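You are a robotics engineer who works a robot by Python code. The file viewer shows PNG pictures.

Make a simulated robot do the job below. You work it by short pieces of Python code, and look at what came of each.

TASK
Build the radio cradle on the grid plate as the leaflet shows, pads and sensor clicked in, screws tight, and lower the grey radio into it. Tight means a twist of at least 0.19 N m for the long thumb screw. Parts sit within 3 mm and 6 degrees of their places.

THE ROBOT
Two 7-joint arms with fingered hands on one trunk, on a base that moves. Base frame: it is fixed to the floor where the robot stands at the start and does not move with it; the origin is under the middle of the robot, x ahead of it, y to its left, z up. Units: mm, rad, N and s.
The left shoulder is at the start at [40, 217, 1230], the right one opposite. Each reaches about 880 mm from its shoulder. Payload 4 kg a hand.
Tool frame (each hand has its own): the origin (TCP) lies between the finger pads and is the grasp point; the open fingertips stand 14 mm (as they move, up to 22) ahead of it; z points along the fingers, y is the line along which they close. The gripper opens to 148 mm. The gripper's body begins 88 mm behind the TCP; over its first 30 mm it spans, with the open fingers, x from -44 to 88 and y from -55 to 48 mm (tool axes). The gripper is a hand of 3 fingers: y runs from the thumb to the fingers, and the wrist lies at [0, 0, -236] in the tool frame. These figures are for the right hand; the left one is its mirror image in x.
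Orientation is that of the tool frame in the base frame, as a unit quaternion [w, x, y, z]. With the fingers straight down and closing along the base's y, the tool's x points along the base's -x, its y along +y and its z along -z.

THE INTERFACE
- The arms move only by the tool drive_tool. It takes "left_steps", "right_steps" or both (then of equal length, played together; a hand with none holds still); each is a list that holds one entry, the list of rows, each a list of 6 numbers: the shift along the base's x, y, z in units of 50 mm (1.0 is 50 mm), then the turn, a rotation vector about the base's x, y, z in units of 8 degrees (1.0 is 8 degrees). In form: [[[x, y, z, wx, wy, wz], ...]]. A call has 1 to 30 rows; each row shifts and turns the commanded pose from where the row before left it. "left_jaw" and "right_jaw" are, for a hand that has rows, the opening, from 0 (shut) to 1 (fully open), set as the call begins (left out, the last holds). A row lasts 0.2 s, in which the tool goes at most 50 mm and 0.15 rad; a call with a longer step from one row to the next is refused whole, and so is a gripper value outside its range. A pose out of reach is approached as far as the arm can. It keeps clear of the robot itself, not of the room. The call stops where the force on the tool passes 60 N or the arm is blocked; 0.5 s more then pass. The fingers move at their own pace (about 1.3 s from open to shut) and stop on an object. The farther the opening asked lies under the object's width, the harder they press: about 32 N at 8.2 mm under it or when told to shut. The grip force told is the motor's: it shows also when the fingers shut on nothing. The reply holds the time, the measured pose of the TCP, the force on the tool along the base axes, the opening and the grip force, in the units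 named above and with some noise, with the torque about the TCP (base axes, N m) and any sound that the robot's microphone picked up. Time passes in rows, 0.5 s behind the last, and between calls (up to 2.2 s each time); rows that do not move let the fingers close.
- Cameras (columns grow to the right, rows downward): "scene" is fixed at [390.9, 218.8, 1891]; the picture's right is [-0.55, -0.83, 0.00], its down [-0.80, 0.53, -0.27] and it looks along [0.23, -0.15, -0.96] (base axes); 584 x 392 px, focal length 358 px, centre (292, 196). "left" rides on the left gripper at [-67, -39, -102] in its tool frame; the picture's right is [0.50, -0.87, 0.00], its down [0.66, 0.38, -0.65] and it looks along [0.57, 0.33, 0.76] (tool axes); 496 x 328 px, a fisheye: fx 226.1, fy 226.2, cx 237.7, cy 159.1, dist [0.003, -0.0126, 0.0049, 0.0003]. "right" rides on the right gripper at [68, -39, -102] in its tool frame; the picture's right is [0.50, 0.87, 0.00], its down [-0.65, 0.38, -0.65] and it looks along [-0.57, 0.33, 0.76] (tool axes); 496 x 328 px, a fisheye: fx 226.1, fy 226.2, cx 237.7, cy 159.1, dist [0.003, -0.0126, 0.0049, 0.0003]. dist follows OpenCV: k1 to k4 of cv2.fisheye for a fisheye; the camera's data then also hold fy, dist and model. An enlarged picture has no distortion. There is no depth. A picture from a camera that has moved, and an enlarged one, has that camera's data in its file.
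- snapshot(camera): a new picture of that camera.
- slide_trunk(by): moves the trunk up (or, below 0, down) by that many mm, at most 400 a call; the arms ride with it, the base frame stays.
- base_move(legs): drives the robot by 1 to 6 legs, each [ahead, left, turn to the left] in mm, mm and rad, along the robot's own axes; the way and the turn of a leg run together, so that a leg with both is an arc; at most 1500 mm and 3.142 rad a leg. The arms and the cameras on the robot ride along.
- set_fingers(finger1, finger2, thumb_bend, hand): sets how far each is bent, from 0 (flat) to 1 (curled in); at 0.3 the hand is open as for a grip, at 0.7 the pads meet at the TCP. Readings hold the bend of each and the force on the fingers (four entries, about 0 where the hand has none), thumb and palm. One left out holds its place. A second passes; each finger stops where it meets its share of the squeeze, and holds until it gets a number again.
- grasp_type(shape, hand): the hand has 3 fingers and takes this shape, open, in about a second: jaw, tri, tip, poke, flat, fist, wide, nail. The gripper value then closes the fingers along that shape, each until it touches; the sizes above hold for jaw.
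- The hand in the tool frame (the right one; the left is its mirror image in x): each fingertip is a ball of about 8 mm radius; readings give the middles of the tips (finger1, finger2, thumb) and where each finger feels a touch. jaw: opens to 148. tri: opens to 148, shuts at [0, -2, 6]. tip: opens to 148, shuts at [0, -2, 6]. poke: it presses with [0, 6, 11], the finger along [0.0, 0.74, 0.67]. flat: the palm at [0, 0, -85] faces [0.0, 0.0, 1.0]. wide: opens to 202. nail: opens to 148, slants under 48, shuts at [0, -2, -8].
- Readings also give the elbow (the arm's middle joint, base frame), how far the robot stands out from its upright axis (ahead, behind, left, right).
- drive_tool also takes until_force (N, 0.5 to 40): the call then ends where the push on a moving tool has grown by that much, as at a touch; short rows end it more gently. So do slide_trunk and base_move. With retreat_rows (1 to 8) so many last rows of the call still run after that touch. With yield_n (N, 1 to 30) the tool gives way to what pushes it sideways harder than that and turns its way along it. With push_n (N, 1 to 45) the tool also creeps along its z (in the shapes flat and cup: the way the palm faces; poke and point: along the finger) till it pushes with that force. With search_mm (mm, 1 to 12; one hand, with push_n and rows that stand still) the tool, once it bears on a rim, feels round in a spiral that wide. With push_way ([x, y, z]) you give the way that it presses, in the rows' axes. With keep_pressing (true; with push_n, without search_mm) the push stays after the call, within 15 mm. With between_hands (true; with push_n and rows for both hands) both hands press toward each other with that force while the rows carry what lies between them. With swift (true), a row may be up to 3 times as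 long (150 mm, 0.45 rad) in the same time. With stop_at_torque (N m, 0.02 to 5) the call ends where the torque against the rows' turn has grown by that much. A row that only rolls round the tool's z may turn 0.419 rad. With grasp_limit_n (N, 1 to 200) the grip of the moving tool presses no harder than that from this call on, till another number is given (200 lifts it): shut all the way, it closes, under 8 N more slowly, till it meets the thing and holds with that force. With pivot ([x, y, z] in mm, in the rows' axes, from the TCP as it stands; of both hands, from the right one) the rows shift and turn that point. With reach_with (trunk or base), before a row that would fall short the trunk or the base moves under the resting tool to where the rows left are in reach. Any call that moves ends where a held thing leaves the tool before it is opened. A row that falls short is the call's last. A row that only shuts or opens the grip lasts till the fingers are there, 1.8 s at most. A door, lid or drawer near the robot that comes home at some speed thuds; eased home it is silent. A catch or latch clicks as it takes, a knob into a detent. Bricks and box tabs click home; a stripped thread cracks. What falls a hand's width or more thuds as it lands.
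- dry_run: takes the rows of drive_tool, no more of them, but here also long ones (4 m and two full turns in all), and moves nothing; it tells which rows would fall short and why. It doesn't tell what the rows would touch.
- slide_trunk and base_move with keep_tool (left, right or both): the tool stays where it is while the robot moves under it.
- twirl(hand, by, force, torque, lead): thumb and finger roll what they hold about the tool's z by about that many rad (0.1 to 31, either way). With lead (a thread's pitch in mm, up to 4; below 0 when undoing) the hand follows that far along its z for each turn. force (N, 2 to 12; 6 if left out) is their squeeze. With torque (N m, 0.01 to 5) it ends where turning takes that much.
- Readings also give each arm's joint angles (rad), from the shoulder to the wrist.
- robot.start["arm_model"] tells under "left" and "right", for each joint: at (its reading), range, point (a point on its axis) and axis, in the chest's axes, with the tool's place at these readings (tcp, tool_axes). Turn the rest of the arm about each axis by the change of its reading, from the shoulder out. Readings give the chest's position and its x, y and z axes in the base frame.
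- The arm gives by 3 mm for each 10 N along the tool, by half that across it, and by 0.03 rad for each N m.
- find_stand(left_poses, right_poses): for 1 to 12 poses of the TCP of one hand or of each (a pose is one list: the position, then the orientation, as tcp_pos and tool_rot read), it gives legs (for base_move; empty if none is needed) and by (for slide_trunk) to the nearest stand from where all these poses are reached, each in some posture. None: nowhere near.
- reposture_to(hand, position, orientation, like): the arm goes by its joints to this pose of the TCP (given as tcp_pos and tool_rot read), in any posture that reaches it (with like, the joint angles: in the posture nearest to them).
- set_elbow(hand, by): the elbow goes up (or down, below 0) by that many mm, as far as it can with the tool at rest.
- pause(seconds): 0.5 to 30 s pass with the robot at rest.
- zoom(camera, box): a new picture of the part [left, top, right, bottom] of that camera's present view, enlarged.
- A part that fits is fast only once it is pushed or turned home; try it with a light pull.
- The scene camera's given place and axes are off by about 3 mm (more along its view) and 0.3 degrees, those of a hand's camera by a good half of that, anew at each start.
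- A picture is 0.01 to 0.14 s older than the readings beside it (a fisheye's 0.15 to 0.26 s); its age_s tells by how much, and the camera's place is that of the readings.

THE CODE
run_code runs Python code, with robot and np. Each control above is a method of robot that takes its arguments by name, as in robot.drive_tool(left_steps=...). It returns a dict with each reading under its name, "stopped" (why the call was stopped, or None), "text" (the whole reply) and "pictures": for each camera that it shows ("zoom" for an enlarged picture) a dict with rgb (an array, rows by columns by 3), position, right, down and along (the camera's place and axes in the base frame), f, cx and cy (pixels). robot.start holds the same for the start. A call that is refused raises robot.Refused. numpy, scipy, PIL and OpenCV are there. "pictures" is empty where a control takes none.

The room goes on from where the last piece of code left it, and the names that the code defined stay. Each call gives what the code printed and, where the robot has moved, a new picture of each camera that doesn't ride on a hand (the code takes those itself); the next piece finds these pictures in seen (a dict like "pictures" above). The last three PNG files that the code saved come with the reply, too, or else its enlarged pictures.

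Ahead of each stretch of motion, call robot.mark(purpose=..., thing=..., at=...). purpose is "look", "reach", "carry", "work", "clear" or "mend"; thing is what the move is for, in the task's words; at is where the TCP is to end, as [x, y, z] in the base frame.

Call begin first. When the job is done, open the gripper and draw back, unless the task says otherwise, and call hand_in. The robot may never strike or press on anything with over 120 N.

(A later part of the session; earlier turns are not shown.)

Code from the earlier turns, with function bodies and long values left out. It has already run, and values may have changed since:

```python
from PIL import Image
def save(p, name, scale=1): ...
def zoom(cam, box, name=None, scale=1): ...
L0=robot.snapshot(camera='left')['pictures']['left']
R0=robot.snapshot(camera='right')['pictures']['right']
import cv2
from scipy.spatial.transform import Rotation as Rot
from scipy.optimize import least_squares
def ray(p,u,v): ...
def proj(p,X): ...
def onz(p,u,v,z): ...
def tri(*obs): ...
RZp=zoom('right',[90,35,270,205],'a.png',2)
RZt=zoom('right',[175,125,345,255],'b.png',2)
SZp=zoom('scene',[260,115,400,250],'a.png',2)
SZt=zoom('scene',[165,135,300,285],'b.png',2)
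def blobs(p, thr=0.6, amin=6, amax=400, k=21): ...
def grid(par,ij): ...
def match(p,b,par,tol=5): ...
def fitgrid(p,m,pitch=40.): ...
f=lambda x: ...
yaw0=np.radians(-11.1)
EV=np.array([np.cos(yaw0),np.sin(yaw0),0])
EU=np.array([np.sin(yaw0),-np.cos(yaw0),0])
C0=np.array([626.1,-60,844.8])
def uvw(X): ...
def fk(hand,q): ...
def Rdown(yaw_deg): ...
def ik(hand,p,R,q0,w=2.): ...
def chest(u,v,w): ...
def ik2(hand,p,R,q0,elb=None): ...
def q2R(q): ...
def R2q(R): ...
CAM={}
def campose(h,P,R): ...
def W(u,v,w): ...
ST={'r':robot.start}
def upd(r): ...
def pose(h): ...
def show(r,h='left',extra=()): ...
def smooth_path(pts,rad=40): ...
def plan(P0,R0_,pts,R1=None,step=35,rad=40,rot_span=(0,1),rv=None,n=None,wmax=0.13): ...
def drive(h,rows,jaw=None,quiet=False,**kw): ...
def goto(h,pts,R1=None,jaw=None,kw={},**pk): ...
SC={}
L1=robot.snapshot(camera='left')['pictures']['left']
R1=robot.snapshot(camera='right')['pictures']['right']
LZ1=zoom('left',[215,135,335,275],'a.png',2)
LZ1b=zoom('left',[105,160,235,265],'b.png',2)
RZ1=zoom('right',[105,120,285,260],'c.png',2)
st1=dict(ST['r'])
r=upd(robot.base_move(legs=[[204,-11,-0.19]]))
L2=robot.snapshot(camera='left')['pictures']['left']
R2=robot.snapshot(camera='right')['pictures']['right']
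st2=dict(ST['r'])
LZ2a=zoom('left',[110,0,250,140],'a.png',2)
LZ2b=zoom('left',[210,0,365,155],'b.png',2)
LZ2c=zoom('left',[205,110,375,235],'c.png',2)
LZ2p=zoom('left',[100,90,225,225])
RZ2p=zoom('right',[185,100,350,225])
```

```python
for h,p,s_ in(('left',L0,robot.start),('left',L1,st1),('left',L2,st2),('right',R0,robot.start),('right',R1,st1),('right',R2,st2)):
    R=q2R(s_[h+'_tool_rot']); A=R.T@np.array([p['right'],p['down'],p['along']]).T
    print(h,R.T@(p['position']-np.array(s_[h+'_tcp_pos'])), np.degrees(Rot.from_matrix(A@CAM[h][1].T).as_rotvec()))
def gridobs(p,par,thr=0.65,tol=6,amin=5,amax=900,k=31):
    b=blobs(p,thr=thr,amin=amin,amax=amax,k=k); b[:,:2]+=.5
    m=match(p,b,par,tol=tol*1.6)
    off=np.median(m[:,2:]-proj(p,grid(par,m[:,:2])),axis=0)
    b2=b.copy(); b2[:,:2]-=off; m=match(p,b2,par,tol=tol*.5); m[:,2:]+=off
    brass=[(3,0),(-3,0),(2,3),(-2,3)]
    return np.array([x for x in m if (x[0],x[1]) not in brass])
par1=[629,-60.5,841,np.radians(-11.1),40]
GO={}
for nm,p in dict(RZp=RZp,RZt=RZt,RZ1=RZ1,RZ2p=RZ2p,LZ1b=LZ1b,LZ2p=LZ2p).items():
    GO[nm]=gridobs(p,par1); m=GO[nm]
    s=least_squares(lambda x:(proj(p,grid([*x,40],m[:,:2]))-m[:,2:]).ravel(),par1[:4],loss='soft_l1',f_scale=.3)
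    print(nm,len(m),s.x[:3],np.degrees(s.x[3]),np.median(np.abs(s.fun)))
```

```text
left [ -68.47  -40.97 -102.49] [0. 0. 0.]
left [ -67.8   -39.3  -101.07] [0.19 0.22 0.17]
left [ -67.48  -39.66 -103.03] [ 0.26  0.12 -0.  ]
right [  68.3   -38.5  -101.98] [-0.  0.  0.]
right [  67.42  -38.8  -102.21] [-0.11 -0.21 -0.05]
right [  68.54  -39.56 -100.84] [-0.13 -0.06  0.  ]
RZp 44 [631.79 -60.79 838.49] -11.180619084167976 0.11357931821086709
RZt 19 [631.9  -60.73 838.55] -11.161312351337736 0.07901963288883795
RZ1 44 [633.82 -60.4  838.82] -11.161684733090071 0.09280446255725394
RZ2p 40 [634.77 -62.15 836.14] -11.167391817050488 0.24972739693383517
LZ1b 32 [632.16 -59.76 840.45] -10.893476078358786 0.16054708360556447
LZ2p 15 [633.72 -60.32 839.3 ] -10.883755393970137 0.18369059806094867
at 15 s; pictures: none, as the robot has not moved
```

```python
def corr(p,*xs):
    d=dict(p); A=np.array([p['right'],p['down'],p['along']],float).T; pos=np.array(p['position'],float)
    U_,_,Vt=np.linalg.svd(A); A=U_@Vt
    for x in xs:
        pos=pos+A@x[:3]; A=A@Rot.from_rotvec(np.radians(x[3:])).as_matrix()
    d.update(position=pos,right=A[:,0],down=A[:,1],along=A[:,2]); return d
PICS=dict(RZp=(RZp,'right','R0'),RZt=(RZt,'right','R0'),RZ1=(RZ1,'right','R1'),RZ2p=(RZ2p,'right','R2'),LZ1=(LZ1,'left','L1'),LZ1b=(LZ1b,'left','L1'),LZ2p=(LZ2p,'left','L2'),LZ2a=(LZ2a,'left','L2'),LZ2b=(LZ2b,'left','L2'),LZ2c=(LZ2c,'left','L2'),SZt=(SZt,'scene','S'),SZp=(SZp,'scene','S'))
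PO={ # 2x pixel readings
'pad1':dict(RZt=(518,283),SZt=(821,550),LZ1b=(699,262),LZ2a=(278,402)),
'pad2':dict(RZt=(613,353),SZt=(716,593),LZ1=(113,279),LZ1b=(899,212),LZ2a=(498,213)),
'pad3':dict(RZt=(700,416),SZt=(610,637),LZ1=(327,226)),
'pad4':dict(RZt=(778,474),SZt=(502,681),LZ1=(558,169)),
'sp1':dict(RZt=(440,372),SZt=(786,462),LZ1b=(766,406),LZ2a=(430,636)),
'sp2':dict(RZt=(537,436),SZt=(680,505),LZ1=(173,429),LZ1b=(960,363),LZ2a=(649,483)),
'sp3':dict(RZt=(625,494),SZt=(574,548),LZ1=(380,383),LZ2a=(910,299),LZ2b=(181,278)),
'sp4':dict(RZt=(705,547),SZt=(466,593),LZ1=(601,334),LZ2b=(478,70)),
'post1':dict(RZt=(383,479),SZt=(726,377),LZ1b=(869,549),LZ2a=(610,835)),
'post2':dict(RZt=(612,613),SZt=(453,487),LZ1=(591,514),LZ2b=(515,420)),
'sens':dict(RZt=(502,523),SZt=(595,439),LZ1=(325,518),LZ2a=(902,638),LZ2b=(173,594)),
'blk1':dict(RZt=(333,492),SZt=(675,321),LZ2a=(793,899),LZ2b=(71,837),LZ2c=(65,220),RZ1=(622,628)),
'blk2':dict(RZt=(513,594),SZt=(460,406),LZ2b=(490,622)),
'grn1':dict(SZt=(635,218),LZ2c=(186,385),RZ1=(535,655)),
'grn2':dict(SZt=(422,301),LZ2c=(607,199),LZ2b=(562,818)),
'scr1':dict(RZt=(119,682),SZt=(626,64),LZ2c=(219,682),RZ1=(425,761)),
'scr2':dict(RZt=(216,724),SZt=(522,103),LZ2c=(403,618),LZ1=(393,893),RZ1=(482,771)),
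'scr3':dict(SZt=(417,143),LZ2c=(615,548),LZ1=(556,869),RZ1=(531,782)),
'scr4':dict(SZt=(311,184),LZ2c=(853,465),LZ1=(729,845),RZ1=(574,790)),
'tFR':dict(RZt=(505,202),SZt=(887,568),LZ1b=(568,217),LZ2a=(110,373)),
'tFL':dict(RZt=(847,466),SZt=(467,743),LZ1=(655,54)),
'tBR':dict(RZt=(70,570),SZt=(676,61),LZ2c=(165,586)),
'tBL':dict(SZt=(284,209),LZ2c=(870,320),LZ1=(765,683),LZ2b=(800,928)),
}
# scene: ring and brass centres (holes there show their lit floor)
GO['SZp']=np.array([[0,0,556.5/2,380/2],[3,0,759.5/2,299/2],[-3,0,349/2,462.5/2],[2,3,600/2,137/2],[-2,3,333/2,240.5/2]])
GO['SZt']=np.array([[0,0,1069/2,237/2],[-3,0,882/2,311.5/2],[2,3,1108/2,19/2],[-2,3,867.5/2,111.5/2]])
def bundle(x0=None):
    views=sorted(set(v[2] for v in PICS.values())); names=list(PO)
    def unpack(x):
        pl=x[:4]; cams={c:x[4+6*i:10+6*i] for i,c in enumerate(('left','right','scene'))}
        vs={v:x[22+6*i:28+6*i] for i,v in enumerate(views)}; k=22+6*len(views)
        return pl,cams,vs,{n:x[k+3*i:k+3*i+3] for i,n in enumerate(names)}
    def f(x):
        pl,cams,vs,pt=unpack(x); cp={n:corr(p,cams[c],vs[v]) for n,(p,c,v) in PICS.items()}; out=[]
        for n,m in GO.items(): out.append(((proj(cp[n],grid([*pl,40],m[:,:2]))-m[:,2:])/.3).ravel())
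        for n,o in PO.items():
            for k,uv in o.items(): out.append((proj(cp[k],pt[n])-np.array(uv)/2)/.6)
        for c,xx in cams.items(): s=1 if c=='scene' else .55; out.append(xx/np.r_[[2.5*s]*3,[.25*s]*3])
        for v,xx in vs.items(): out.append(xx/np.r_[[.4]*3,[.08]*3])
        return np.concatenate(out)
    x=np.r_[632.8,-60.4,838.8,np.radians(-11.1),np.zeros(18+6*len(views)),np.concatenate([tri(*[(PICS[k][0],uv[0]/2,uv[1]/2) for k,uv in PO[n].items()])[0] for n in names])]
    s=least_squares(f,x,loss='soft_l1',x_scale='jac'); print('rms',np.sqrt(np.mean(s.fun**2)),np.abs(s.fun).max())
    return unpack(s.x)
PL,CC,VS,PT=bundle()
def setframe(PL):
    global C0,yaw0,EU,EV,YAW
    C0=np.array(PL[:3]); yaw0=PL[3]; YAW=np.degrees(yaw0); EV=np.array([np.cos(yaw0),np.sin(yaw0),0]); EU=np.array([np.sin(yaw0),-np.cos(yaw0),0])
setframe(PL); print(C0,YAW); print(CC); print(VS)
for n,X in PT.items(): print(n,uvw(X))
```

```text
rms 0.6041202960994984 7.76578169085935
[633.17 -59.71 839.67] -10.90874922899882
{'left': array([-0.85, -1.5 ,  0.25, -0.21,  0.12,  0.05]), 'right': array([ 0.95,  0.97, -0.26, -0.02, -0.03, -0.33]), 'scene': array([-0.93, -0.74, -1.32,  0.23, -0.15,  0.1 ])}
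{'L1': array([0.03, 0.32, 1.41, 0.02, 0.03, 0.01]), 'L2': array([-0.1 , -0.62, -0.89, -0.08,  0.  ,  0.01]), 'R0': array([-0.09, -0.06,  0.74, -0.01, -0.02,  0.  ]), 'R1': array([-0.3 , -0.31,  0.01,  0.11,  0.02,  0.01]), 'R2': array([ 2.57,  1.04, -1.27, -0.12, -0.01, -0.09]), 'S': array([-0.02, -0.02, -0.03,  0.02, -0.01,  0.01])}
pad1 [-205.8  -118.36    9.76]
pad2 [-268.89 -118.37    9.8 ]
pad3 [-331.84 -118.25    9.82]
pad4 [-394.9  -118.06    9.83]
sp1 [-205.99  -68.     25.7 ]
sp2 [-269.01  -67.84   25.55]
sp3 [-332.05  -67.83   25.51]
sp4 [-394.99  -67.68   25.35]
post1 [-219.51  -14.74   46.28]
post2 [-379.85  -15.13   46.13]
sens [-299.92  -14.89   29.36]
blk1 [-234.18   37.7    11.91]
blk2 [-365.57   37.66   12.51]
grn1 [-233.96  105.91   11.54]
grn2 [-365.63  105.7    11.63]
scr1 [-206.17  174.94   68.49]
scr2 [-268.75  174.36   68.83]
scr3 [-331.59  174.6    68.71]
scr4 [-394.06  174.16   68.63]
tFR [-174.76 -141.1     2.29]
tFL [-424.93 -141.18    2.09]
tBR [-174.83  194.88    2.12]
tBL [-424.69  195.62    1.09]
at 15 s; pictures: none, as the robot has not moved
```

```python
def RD(y): return Rdown(y+YAW)
def lcam(p): return corr(p,CC['left'])
def rcam(p): return corr(p,CC['right'],VS['R2'])
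def zoom_at(cam,X,half,name=None,scale=2):
    base=robot.snapshot(camera=cam)['pictures'][cam]
    c={'left':lcam,'right':rcam,'scene':lambda p:corr(p,CC['scene'])}[cam](base)
    u,v=proj(c,X); H,Wd=base['rgb'].shape[:2]
    u=np.clip(u,half,Wd-half); v=np.clip(v,half,H-half)
    return zoom(cam,[u-half,v-half,u+half,v+half],name,scale)
def circ(c,r,n=72): a=np.linspace(0,2*np.pi,n); return np.asarray(c)+r*np.c_[np.cos(a),np.sin(a),0*a]
def overlay(p,c,curves,name,scale=2,col=(255,0,255)):
    im=cv2.resize(p['rgb'],None,fx=scale,fy=scale,interpolation=cv2.INTER_CUBIC)
    for cv_ in curves:
        q=proj(c,np.atleast_2d(cv_))*scale-.5
        for a in q: cv2.circle(im,(int(round(a[0])),int(round(a[1]))),1,col,-1)
    Image.fromarray(im).save(name)
robot.mark(purpose='reach',thing='sensor',at=W(-300,-15,21).tolist())
r=goto('left',[W(-300,-15,58)],RD(180),jaw=0.27,step=25)
print(r['left_fingertips'])
p=zoom_at('left',W(-300,-15,35),55); overlay(p,lcam(p),[circ(PT['sens'],7.5,24),circ(W(-299.9,-14.9,0.5),8,24)],'a.png')
p2=zoom_at('right',W(-300,-15,70),35,'b.png')
```

```text
t=16.5 stop=None left P=[674.7 239.  898.8] uvw=[-301.18  -15.75   59.13] F=[-0.4, -0.7, 0.0] T=[-0.01, -0.01, -0.01] w=60.7 g=0.0 q=[1.772, 1.103, -2.166, 1.995, 1.864, -1.361, -0.304]
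   > left joints allow a turn about the tool's z of: [2.793, -3.316]
[[-28.5, 16.6, 6.3], [28.4, 17.1, 6.0], [-0.3, -44.6, 6.1]]
at 17 s; pictures: scene, a.png, b.png
```

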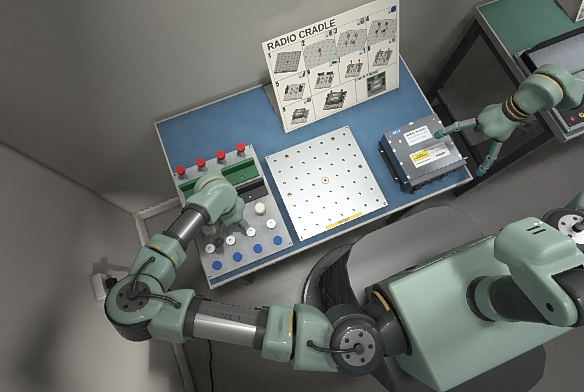

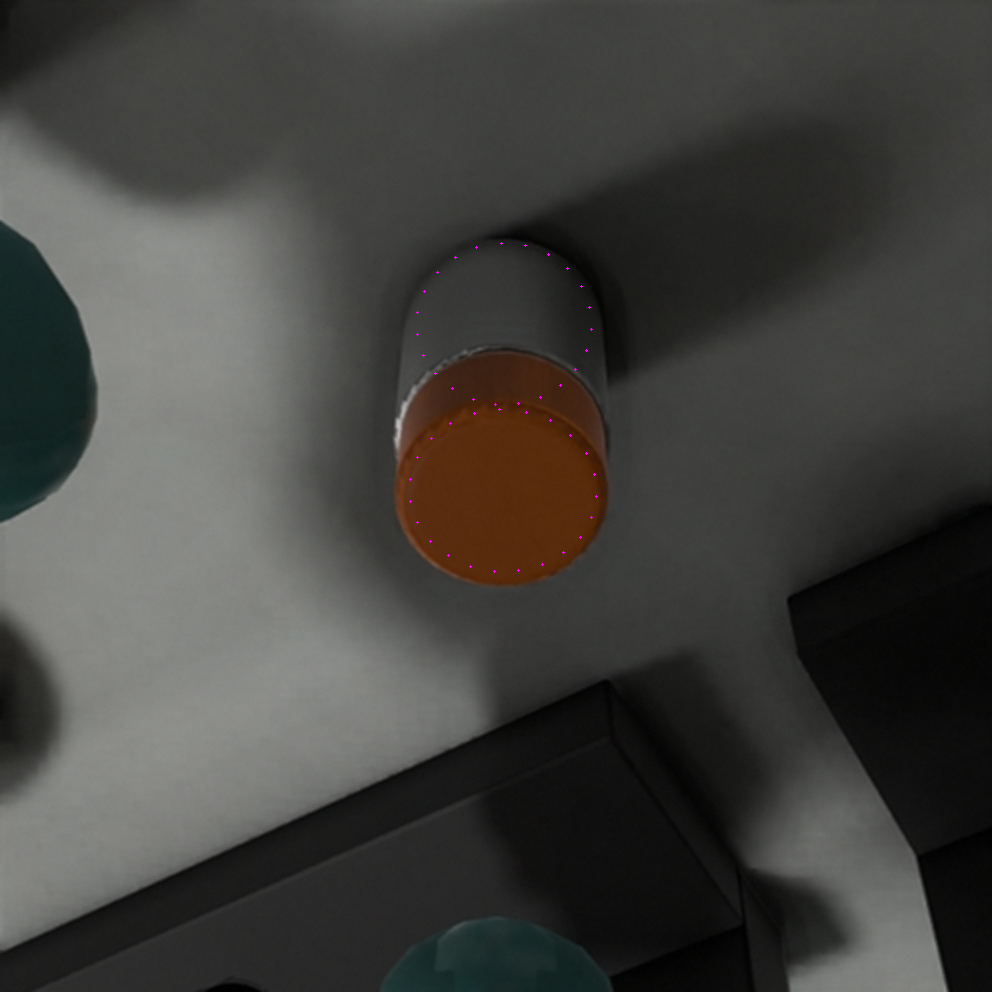

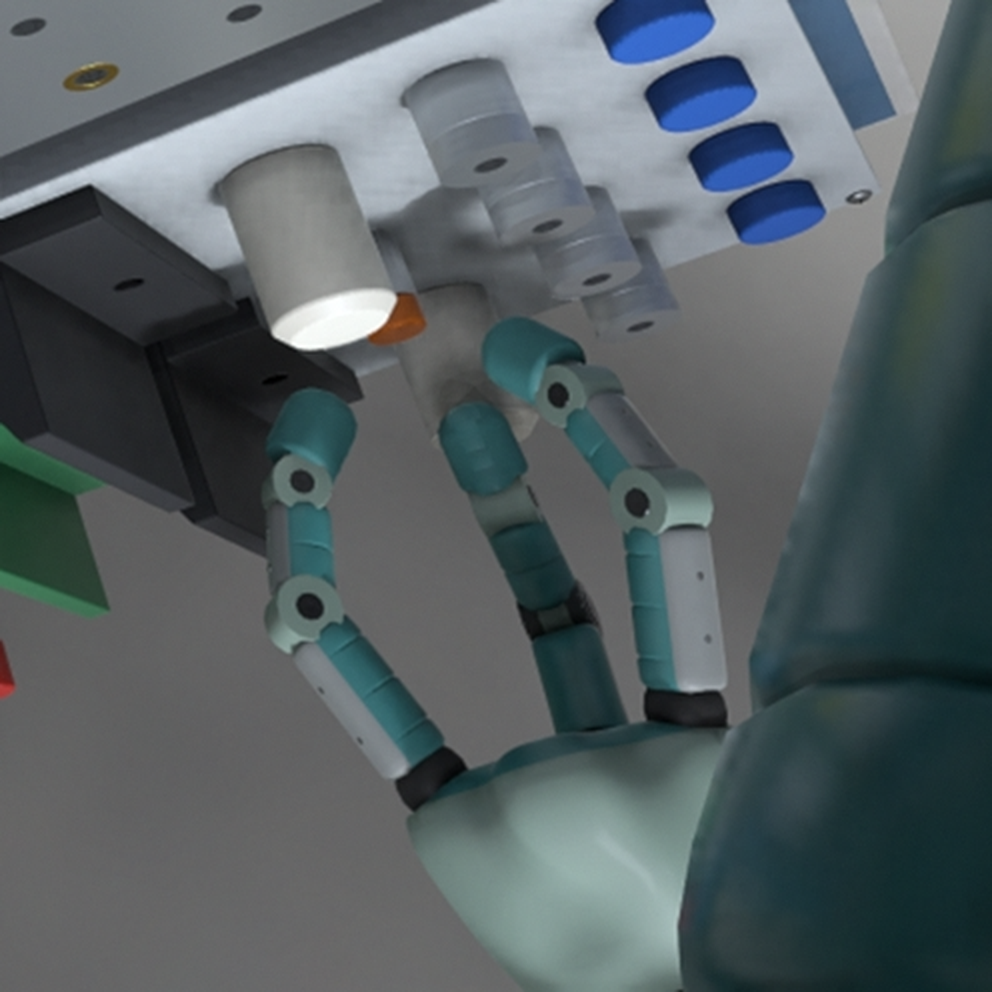

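```python
def now():
    r=robot.snapshot(camera='left'); upd(r); return r
r=now(); print(r.keys()); print(r['text'])
save(r['pictures']['left'],'a.png',2)
```

```text
dict_keys(['stopped', 'text', 'taken', 'pictures'])
taken
at 17 s; pictures: a.png
```

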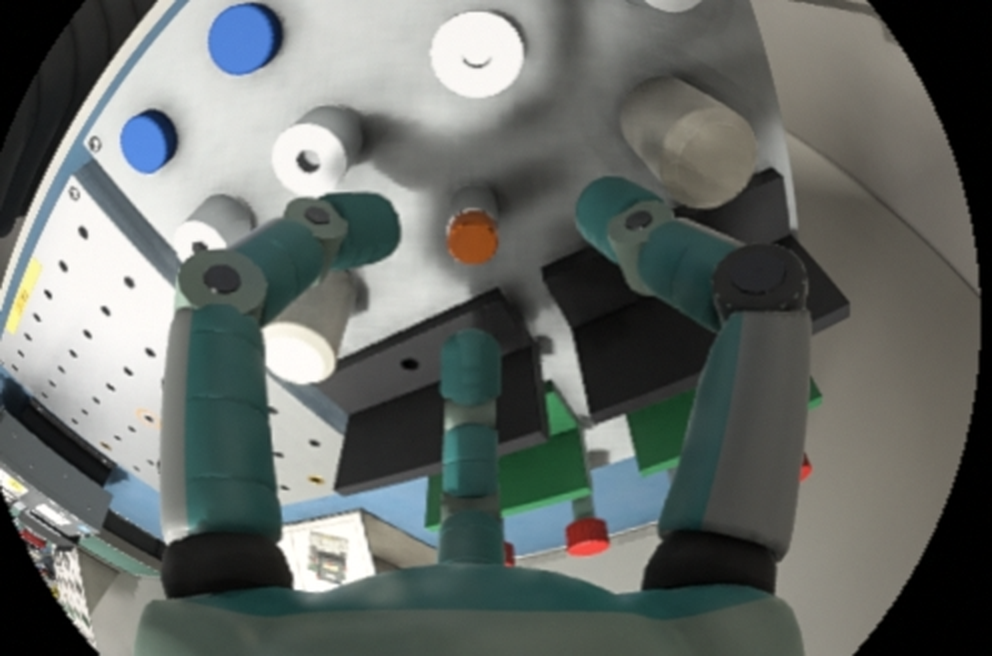

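```python
p=r['pictures']['left']; P,R=pose('left'); tips=np.array(ST['r']['left_fingertips'])
print(ST['r']['left_bend'], ST['r']['left_finger forces'])
def ball(X,c,r=8,n=30):
    d=X-c['position']; d/=np.linalg.norm(d); a=np.cross(d,[0,0,1.]); a/=np.linalg.norm(a); b=np.cross(d,a); t=np.linspace(0,2*np.pi,n)
    return X+r*(np.cos(t)[:,None]*a+np.sin(t)[:,None]*b)
c=lcam(p); overlay(p,c,[ball(P+R@t,c) for t in tips]+[P+R@np.array([0,0,6.])],'a.png')
```

```text
[0.56, 0.56, 0.5] [0.1, 0.0, 0.1, 0.0, 0.2, 0.0]
at 17 s; pictures: a.png
```

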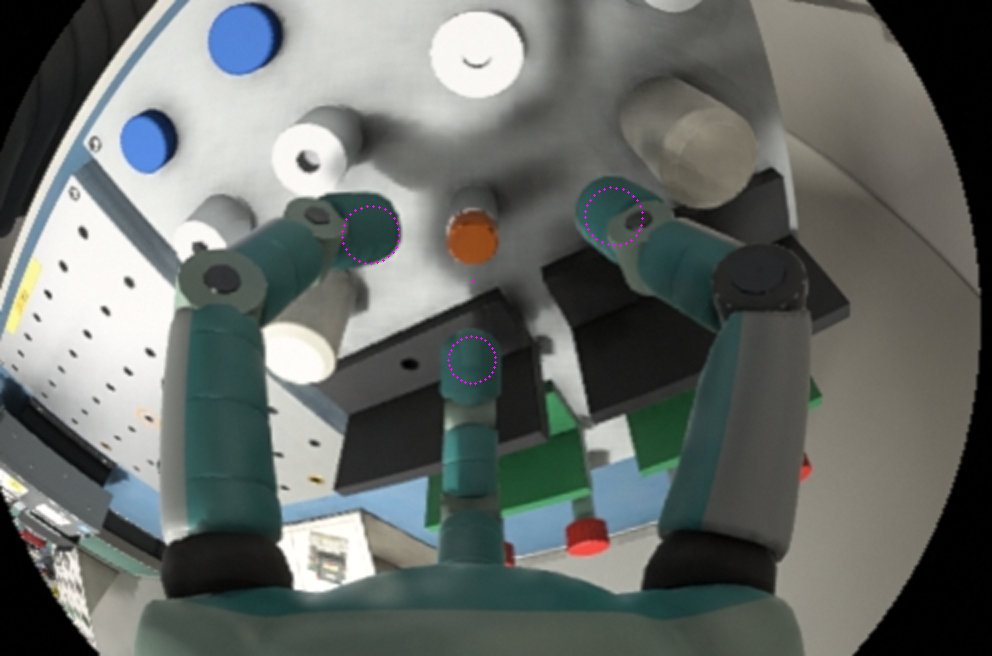

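```python
r=goto('left',[W(-300,-15,46)],None,jaw=0.23,step=5)
print(r['left_fingertips'],r['left_bend'])
```

```text
t=18.1 stop=None left P=[675.4 236.9 884.8] uvw=[-299.25  -14.66   45.13] F=[-0.3, -0.1, 0.1] T=[0.02, 0.01, -0.02] w=34.0 g=0.0 q=[1.733, 1.089, -2.164, 1.984, 1.827, -1.328, -0.302]
   > left joints allow a turn about the tool's z of: [2.618, -3.316]
[[-20.9, 12.9, 5.8], [21.1, 12.5, 5.9], [-0.1, -25.3, 4.6]] [0.61, 0.61, 0.61]
at 18 s; pictures: scene
```

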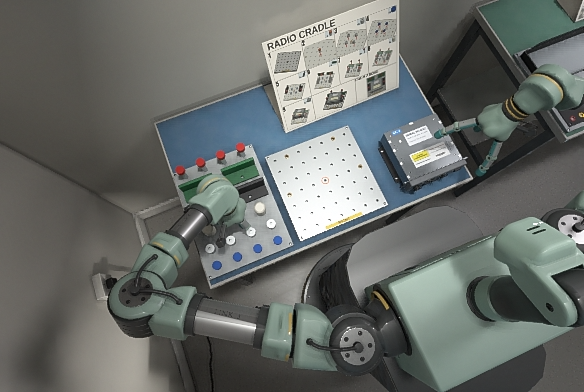

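```python
def camAt(p):
    A=np.array([p['right'],p['down'],p['along']],float).T; U_,_,Vt=np.linalg.svd(A); return np.array(p['position'],float),U_@Vt
LOG={'left':[],'right':[]}
def logcam(h,p,s_):
    R=q2R(s_[h+'_tool_rot']); c,A=camAt(p); LOG[h].append((R.T@(c-np.array(s_[h+'_tcp_pos'])),R.T@A))
for h,p,s_ in(('left',L0,robot.start),('left',L1,st1),('left',L2,st2),('right',R0,robot.start),('right',R1,st1),('right',R2,st2)): logcam(h,p,s_)
def camT(h): return np.mean([l[0] for l in LOG[h]],0), Rot.from_matrix([l[1] for l in LOG[h]]).mean().as_matrix()
L3=robot.snapshot(camera='left')['pictures']['left']; R3=robot.snapshot(camera='right')['pictures']['right']
logcam('left',L3,ST['r']); logcam('right',R3,ST['r'])
print(camT('left'),camT('right'))
print(R2['position'],R3['position'],R2['along']*100,R3['along']*100, ST['r']['right_tcp_pos'],st2['right_tcp_pos'])
RZ3=zoom('right',[185,100,350,225]); m=gridobs(RZ3,[*PL,40]); c=corr(RZ3,CC['right'])
s=least_squares(lambda x:(proj(c,grid([*x,40],m[:,:2]))-m[:,2:]).ravel(),PL,loss='soft_l1',f_scale=.3); print(len(m),s.x[:3]-C0,np.degrees(s.x[3]),np.median(np.abs(s.fun)))
p=zoom_at('left',W(-300,-15,35),45); c=lcam(p); P,R=pose('left'); tips=np.array(ST['r']['left_fingertips'])
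overlay(p,c,[circ(PT['sens'],8.5,36),circ(W(-299.9,-14.9,0.5),9,36)]+[ball(P+R@t,c) for t in tips],'a.png')
```

```text
(array([ -68.19,  -39.69, -102.11]), array([[ 0.5 ,  0.66,  0.56],
       [-0.87,  0.38,  0.33],
       [ 0.  , -0.65,  0.76]])) (array([  67.99,  -38.94, -101.49]), array([[ 0.5 , -0.65, -0.57],
       [ 0.87,  0.38,  0.33],
       [ 0.  , -0.65,  0.76]]))
[ 410.2 -471.6 1082.6] [ 408.8 -470.2 1083.7] [ 50.58  65.89 -55.68] [ 50.85  65.81 -55.53] [470.1, -388.4, 1007.3] [472.0, -389.2, 1006.3]
44 [ 0.48  0.09 -0.54] -10.926981870037803 0.07503710423992516
at 18 s; pictures: a.png
```

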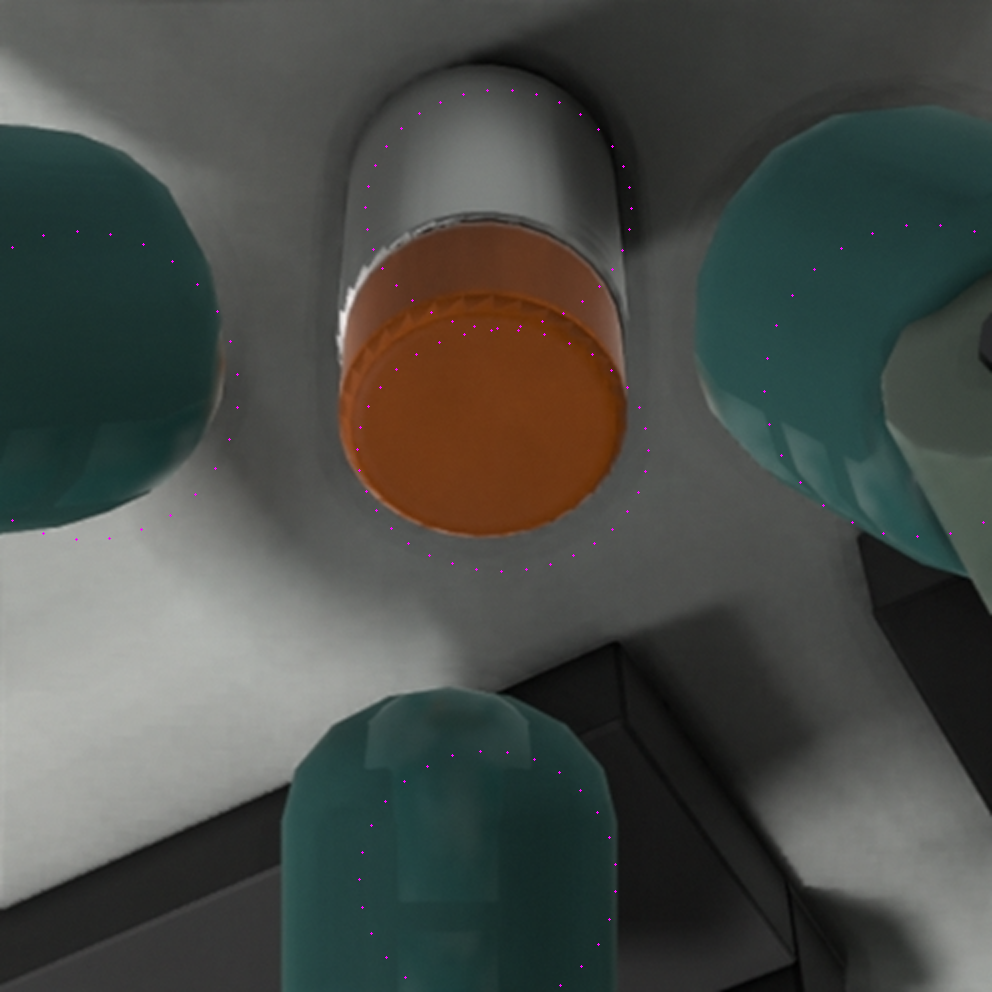

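```python
def toolcam(p,h='left'):
    t,A=camT(h); d=dict(p); d.update(position=t,right=A[:,0],down=A[:,1],along=A[:,2]); return corr(d,CC[h])
ct=toolcam(p); print(ct['position'],p['f'],p['cx'],p['cy'])
print(LOG['left'][-1][0])
overlay(p,ct,[ball(t,ct,10.5,50) for t in tips]+[np.c_[np.zeros(20),np.zeros(20),np.linspace(0,45,20)]],'a.png')
for z in (15,16,17): print(onz(ct,484/2,420/2,z))
print(proj(ct,tips)*2)
```

```text
[ -69.46  -39.44 -100.95] 1195.0 234.8 366.0
[ -69.02  -38.84 -101.86]
[-2.46 -1.89 15.  ]
[-1.88 -1.57 16.  ]
[-1.3  -1.24 17.  ]
[[ 65.58 379.96]
 [471.54 873.12]
 [900.3  375.25]]
at 18 s; pictures: a.png
```

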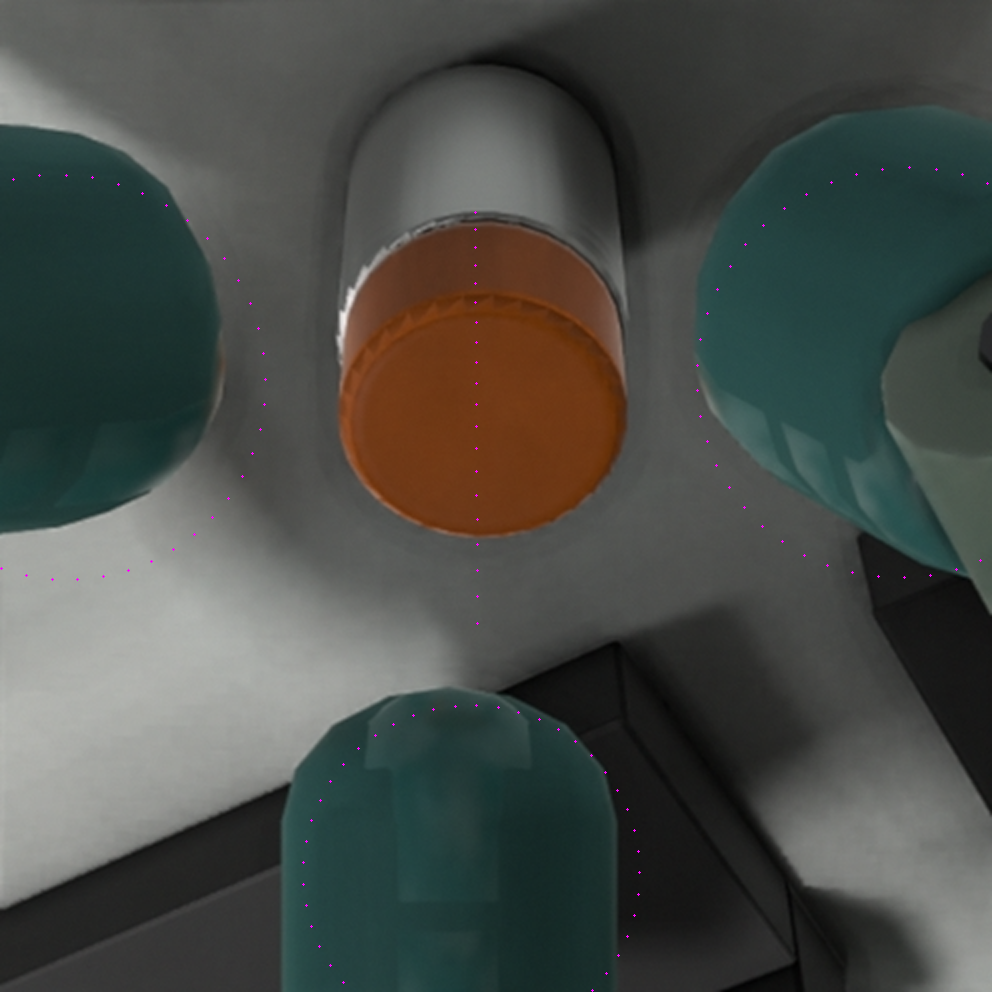

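```python
Z=[0,0,0,0,0,0]
def rel(du=0,dv=0,dw=0,n=1,rz=0):
    d=(du*EU+dv*EV+np.array([0,0,dw]))/50/n
    return [[*d.tolist(),0,0,rz/8/n]]*n
r=drive('left',rel(-1.8,-0.7,-8,1)+rel(0,0,-12,2)+rel(0,0,-5.5,2)+[Z]*2)
p=zoom_at('left',W(-300,-15,20),45); ct=toolcam(p); tips=np.array(ST['r']['left_fingertips'])
overlay(p,ct,[ball(t,ct,10.5,50) for t in tips]+[np.c_[np.zeros(20),np.zeros(20),np.linspace(-10,28,20)]],'a.png'); print(tips)
logcam('left',p,ST['r']); print(LOG['left'][-1][0])
```

```text
t=19.5 stop=None left P=[674.3 239.9 860.3] uvw=[-301.99  -16.31   20.63] F=[0.7, 0.6, -0.6] T=[-0.02, -0.01, 0.01] w=34.1 g=0.1 q=[1.644, 1.087, -2.128, 1.951, 1.772, -1.295, -0.319]
   > left_mean force: [0.25, 0.1, 0.11]
   > right_mean force: [-0.21, 0.23, 0.28]
   > left joints allow a turn about the tool's z of: [2.618, -3.316]
[[-20.9  12.9   5.8]
 [ 20.3  13.1   6.3]
 [ -0.1 -25.3   4.6]]
[ -67.33  -38.96 -102.46]
at 20 s; pictures: scene, a.png
```

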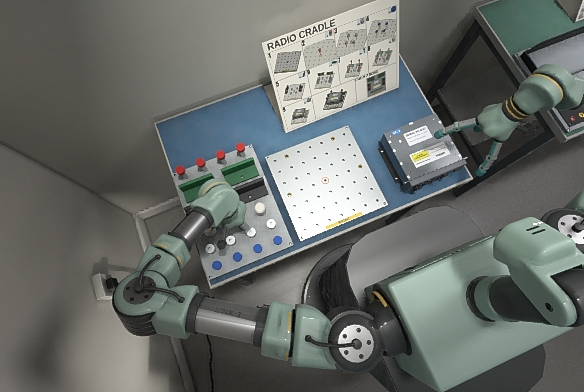

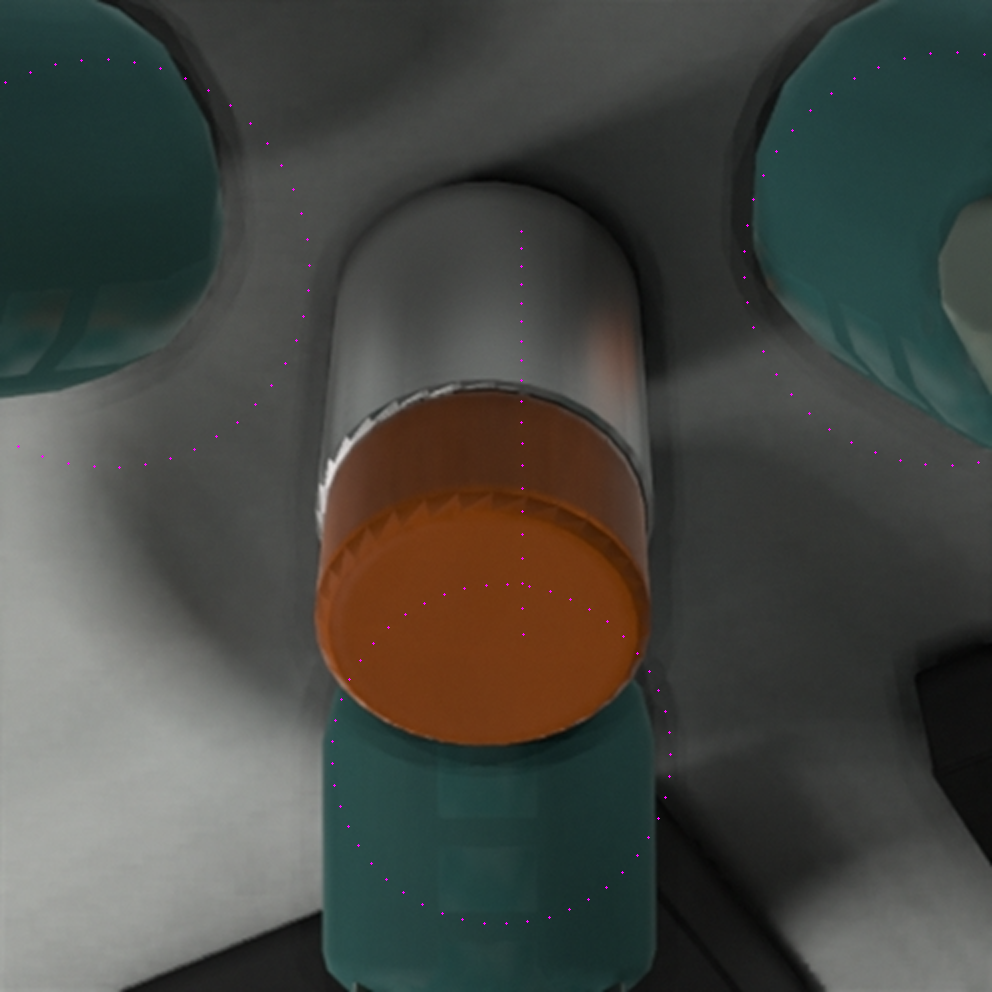

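```python
r=drive('left',[Z]*2,jaw=0)
print(r['left_fingertips'],r['left_finger forces'])
p=zoom_at('left',W(-300,-15,20),45,'a.png'); PG=p
```

```text
t=21.1 stop=None left P=[674.2 239.8 860.1] uvw=[-301.87  -16.39   20.43] F=[0.2, -0.2, -0.5] T=[0.02, 0.01, -0.03] w=13.6 g=22.5 q=[1.644, 1.087, -2.128, 1.951, 1.772, -1.295, -0.318]
   > left_mean force: [0.19, 0.02, 0.04]
   > left_touch: [[-7.2, 3.7, 4.8], [9.2, 5.0, 5.7], [1.0, -7.6, 5.1]]
   > right_mean force: [0.28, 0.05, 0.36]
   > left joints allow a turn about the tool's z of: [2.618, -3.316]
[[-10.8, 5.8, 5.5], [11.9, 8.1, 6.4], [0.2, -13.4, 5.2]] [20.7, 21.1, 0.0, 0.1, 20.9, 0.0]
at 21 s; pictures: scene, a.png
```

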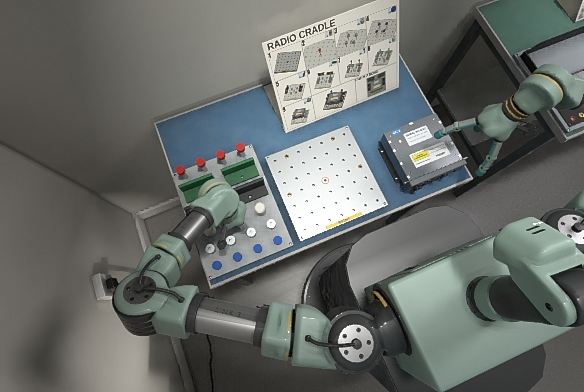

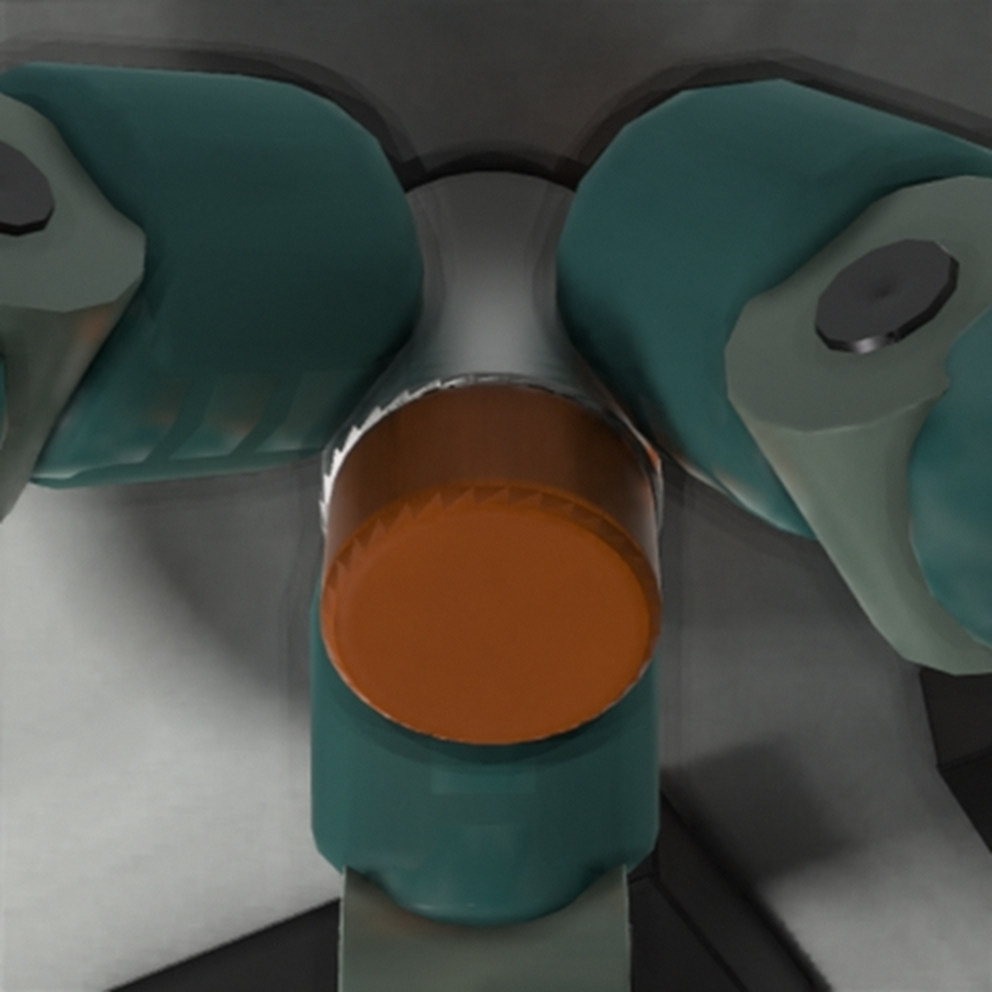

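```python
def goto(h,pts,R1=None,jaw=None,kw={},settle=2,pre=[],**pk):
    P0,R0_=pose(h)
    if pre: P0=P0+np.array(pre)[:,:3].sum(0)*50
    rows=list(pre)+plan(P0,R0_,pts,R1,**pk)+[Z]*settle
    assert len(rows)<=30,len(rows)
    return drive(h,rows,jaw,**kw)
robot.mark(purpose='carry',thing='sensor',at=W(0,0,20).tolist())
r=goto('left',[W(-302,-16,100),W(-80,-5,100),W(-1.5,-1.2,44)],RD(180),pre=rel(0,0,6)+rel(0,0,12),step=35,rad=45)
p=zoom_at('left',W(0,0,15),60,'a.png'); PH=p
p2=zoom_at('right',W(0,0,22),22,'b.png')
```

```text
t=25.1 stop=None left P=[632.6 -59.2 882.7] uvw=[-0.4  -0.65 43.03] F=[0.5, 0.7, 0.5] T=[0.0, -0.02, -0.02] w=13.9 g=22.2 q=[1.642, 0.312, -2.037, 1.892, 1.861, -1.335, 0.387]
   > left_mean force: [0.23, 0.01, -0.26]
   > left_touch: [[-6.2, 4.0, 5.3], [8.3, 4.7, 5.8], [0.9, -7.9, 4.9]]
   > right_mean force: [-0.1, -0.19, 0.12]
   > left joints allow a turn about the tool's z of: [3.491, -2.793]
at 25 s; pictures: scene, a.png, b.png
```

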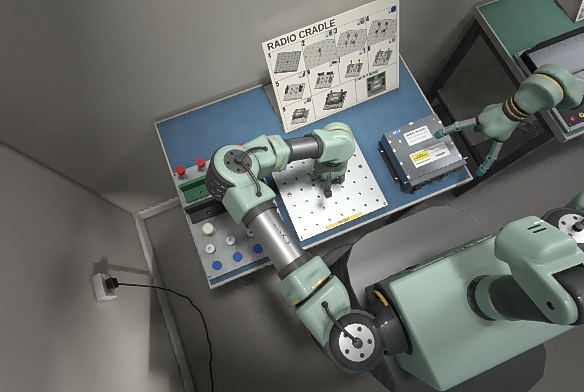

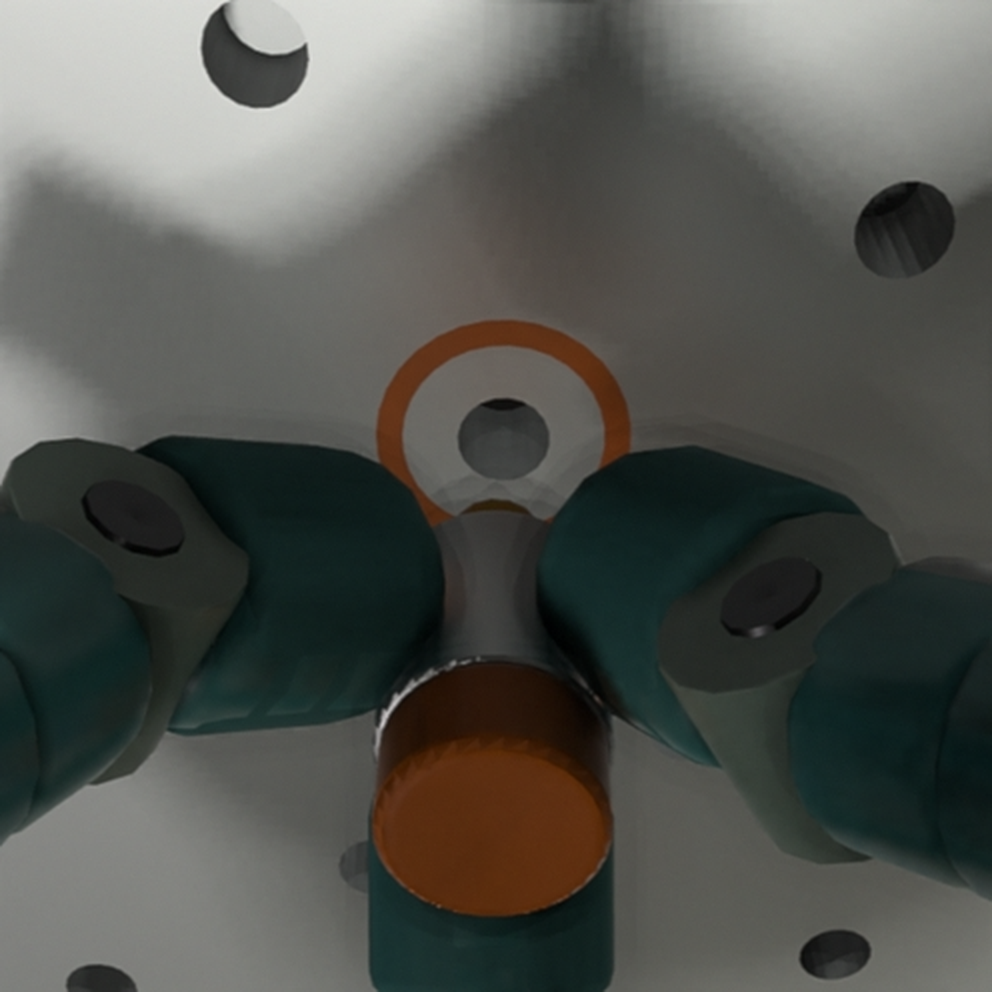

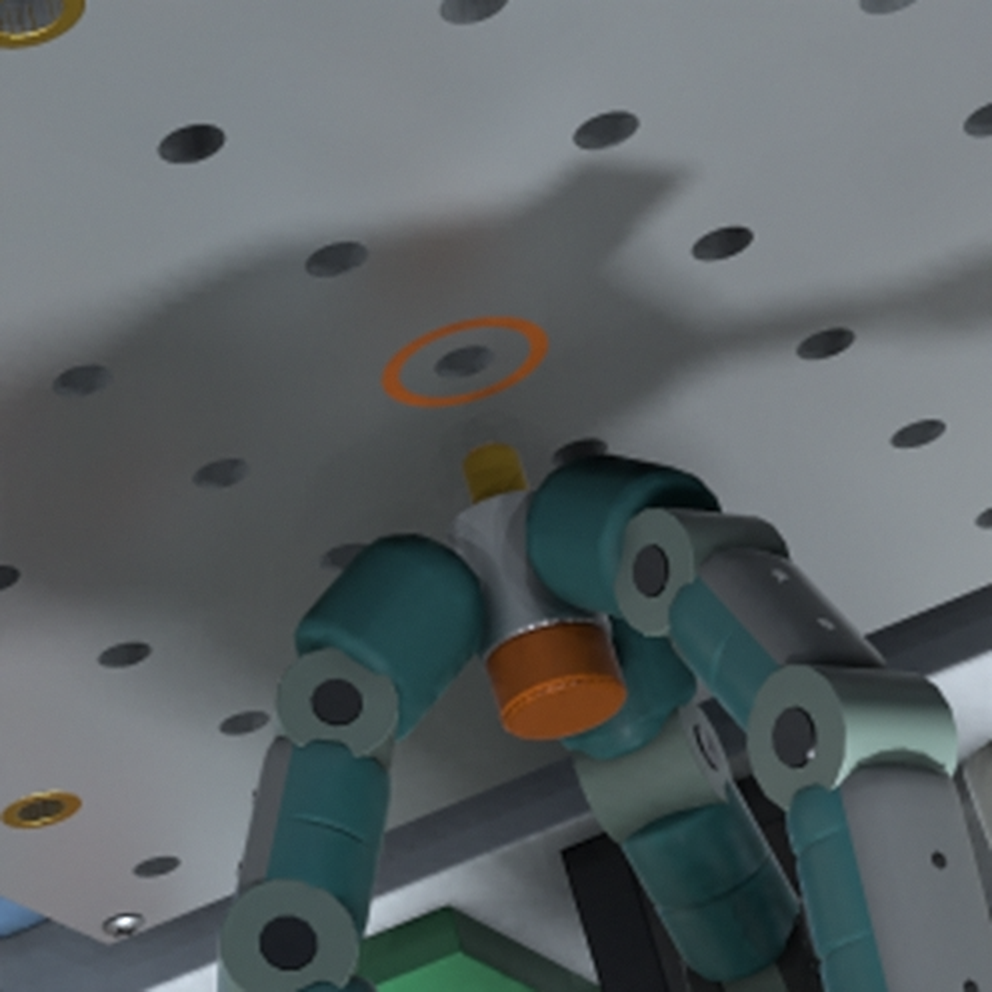

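```python
def rcam(p): return corr(p,CC['right'])
def offset2(obs,zh=0):
    # obs: (camera, hole px, part px) in 2x pixels -> part minus hole in (u,v), and the part's height
    A=[];b=[];rays=[]
    for c,h,q in obs:
        H=onz(c,h[0]/2,h[1]/2,C0[2]+zh); o,d=ray(c,q[0]/2,q[1]/2); o=o-H
        n=np.cross(d,[0,0,1.]); n/=np.linalg.norm(n); A.append([n@EU,n@EV]); b.append(n@o); rays.append((o,d))
    x=np.linalg.lstsq(np.array(A),np.array(b),rcond=None)[0]; X=x[0]*EU+x[1]*EV
    hs=[o[2]+d[2]*((X-o)[:2]@d[:2])/(d[:2]@d[:2]) for o,d in rays]
    return x,np.array(hs)+zh
print('peg',offset2([(lcam(p),(504,438),(497,535)),(rcam(p2),(465,362),(493,459))]))
print('cap',offset2([(lcam(p),(504,438),(493,832)),(rcam(p2),(465,362),(563,707))]))
print(uvw(onz(lcam(p),252,219,C0[2])),uvw(onz(rcam(p2),465/2,181,C0[2])))
print('hole dia',np.linalg.norm(onz(lcam(p),458/2,219,C0[2])-onz(lcam(p),550/2,219,C0[2])))
```

```text
peg (array([ 0.79, -0.02]), array([16.46, 16.01]))
cap (array([1.52, 0.51]), array([54.28, 53.82]))
[-0.42 -0.74  0.  ] [2.5 0.1 0. ]
hole dia 8.628722429460375
at 25 s; pictures: none, as the robot has not moved
```

```python
r=drive('left',rel(-0.9,-0.1,-7,1)+rel(0,0,-5,1))
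robot.mark(purpose='work',thing='sensor',at=W(0,0,19).tolist())
r=drive('left',[Z]*5,push_n=20,search_mm=3)
p=zoom_at('left',W(0,0,15),50,'a.png'); p2=zoom_at('right',W(0,0,15),20,'b.png')
```

```text
t=25.9 stop=None left P=[633.1 -57.7 870.1] uvw=[-1.97 -0.45 30.43] F=[0.0, -0.6, 0.0] T=[0.0, -0.01, 0.03] w=13.9 g=22.4 q=[1.618, 0.312, -2.044, 1.883, 1.833, -1.326, 0.387]
   > left_touch: [[-6.7, 3.5, 4.7], [9.5, 4.8, 6.2], [1.0, -7.8, 5.0]]
   > left joints allow a turn about the tool's z of: [3.491, -2.793]
t=28.4 stop=stopped in row 5 (left hand): it sank and bears again, or is held from two sides; the commanded pose is now the measured one left P=[632.7 -58.2 856.5] uvw=[-1.4  -0.74 16.83] F=[-1.9, 1.9, 3.5] T=[0.03, -0.06, 0.06] w=15.3 g=32.1 q=[1.585, 0.309, -2.051, 1.866, 1.792, -1.312, 0.386]
   > left_mean force: [-0.19, 0.27, 3.62]
   > left_touch: [[-6.5, 4.8, 3.9], [9.3, 5.2, 4.1], [0.1, -8.6, 3.5]]
   > right_mean force: [0.05, 0.08, 0.17]
   > left joints allow a turn about the tool's z of: [3.491, -2.793]
   > the left tool went since the first touch: [0.4, 0.0, -1.4]
   > heard: snap
   > stopped in row 5 (left hand): it sank and bears again, or is held from two sides; the commanded pose is now the measured one
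at 28 s; pictures: scene, a.png, b.png
```

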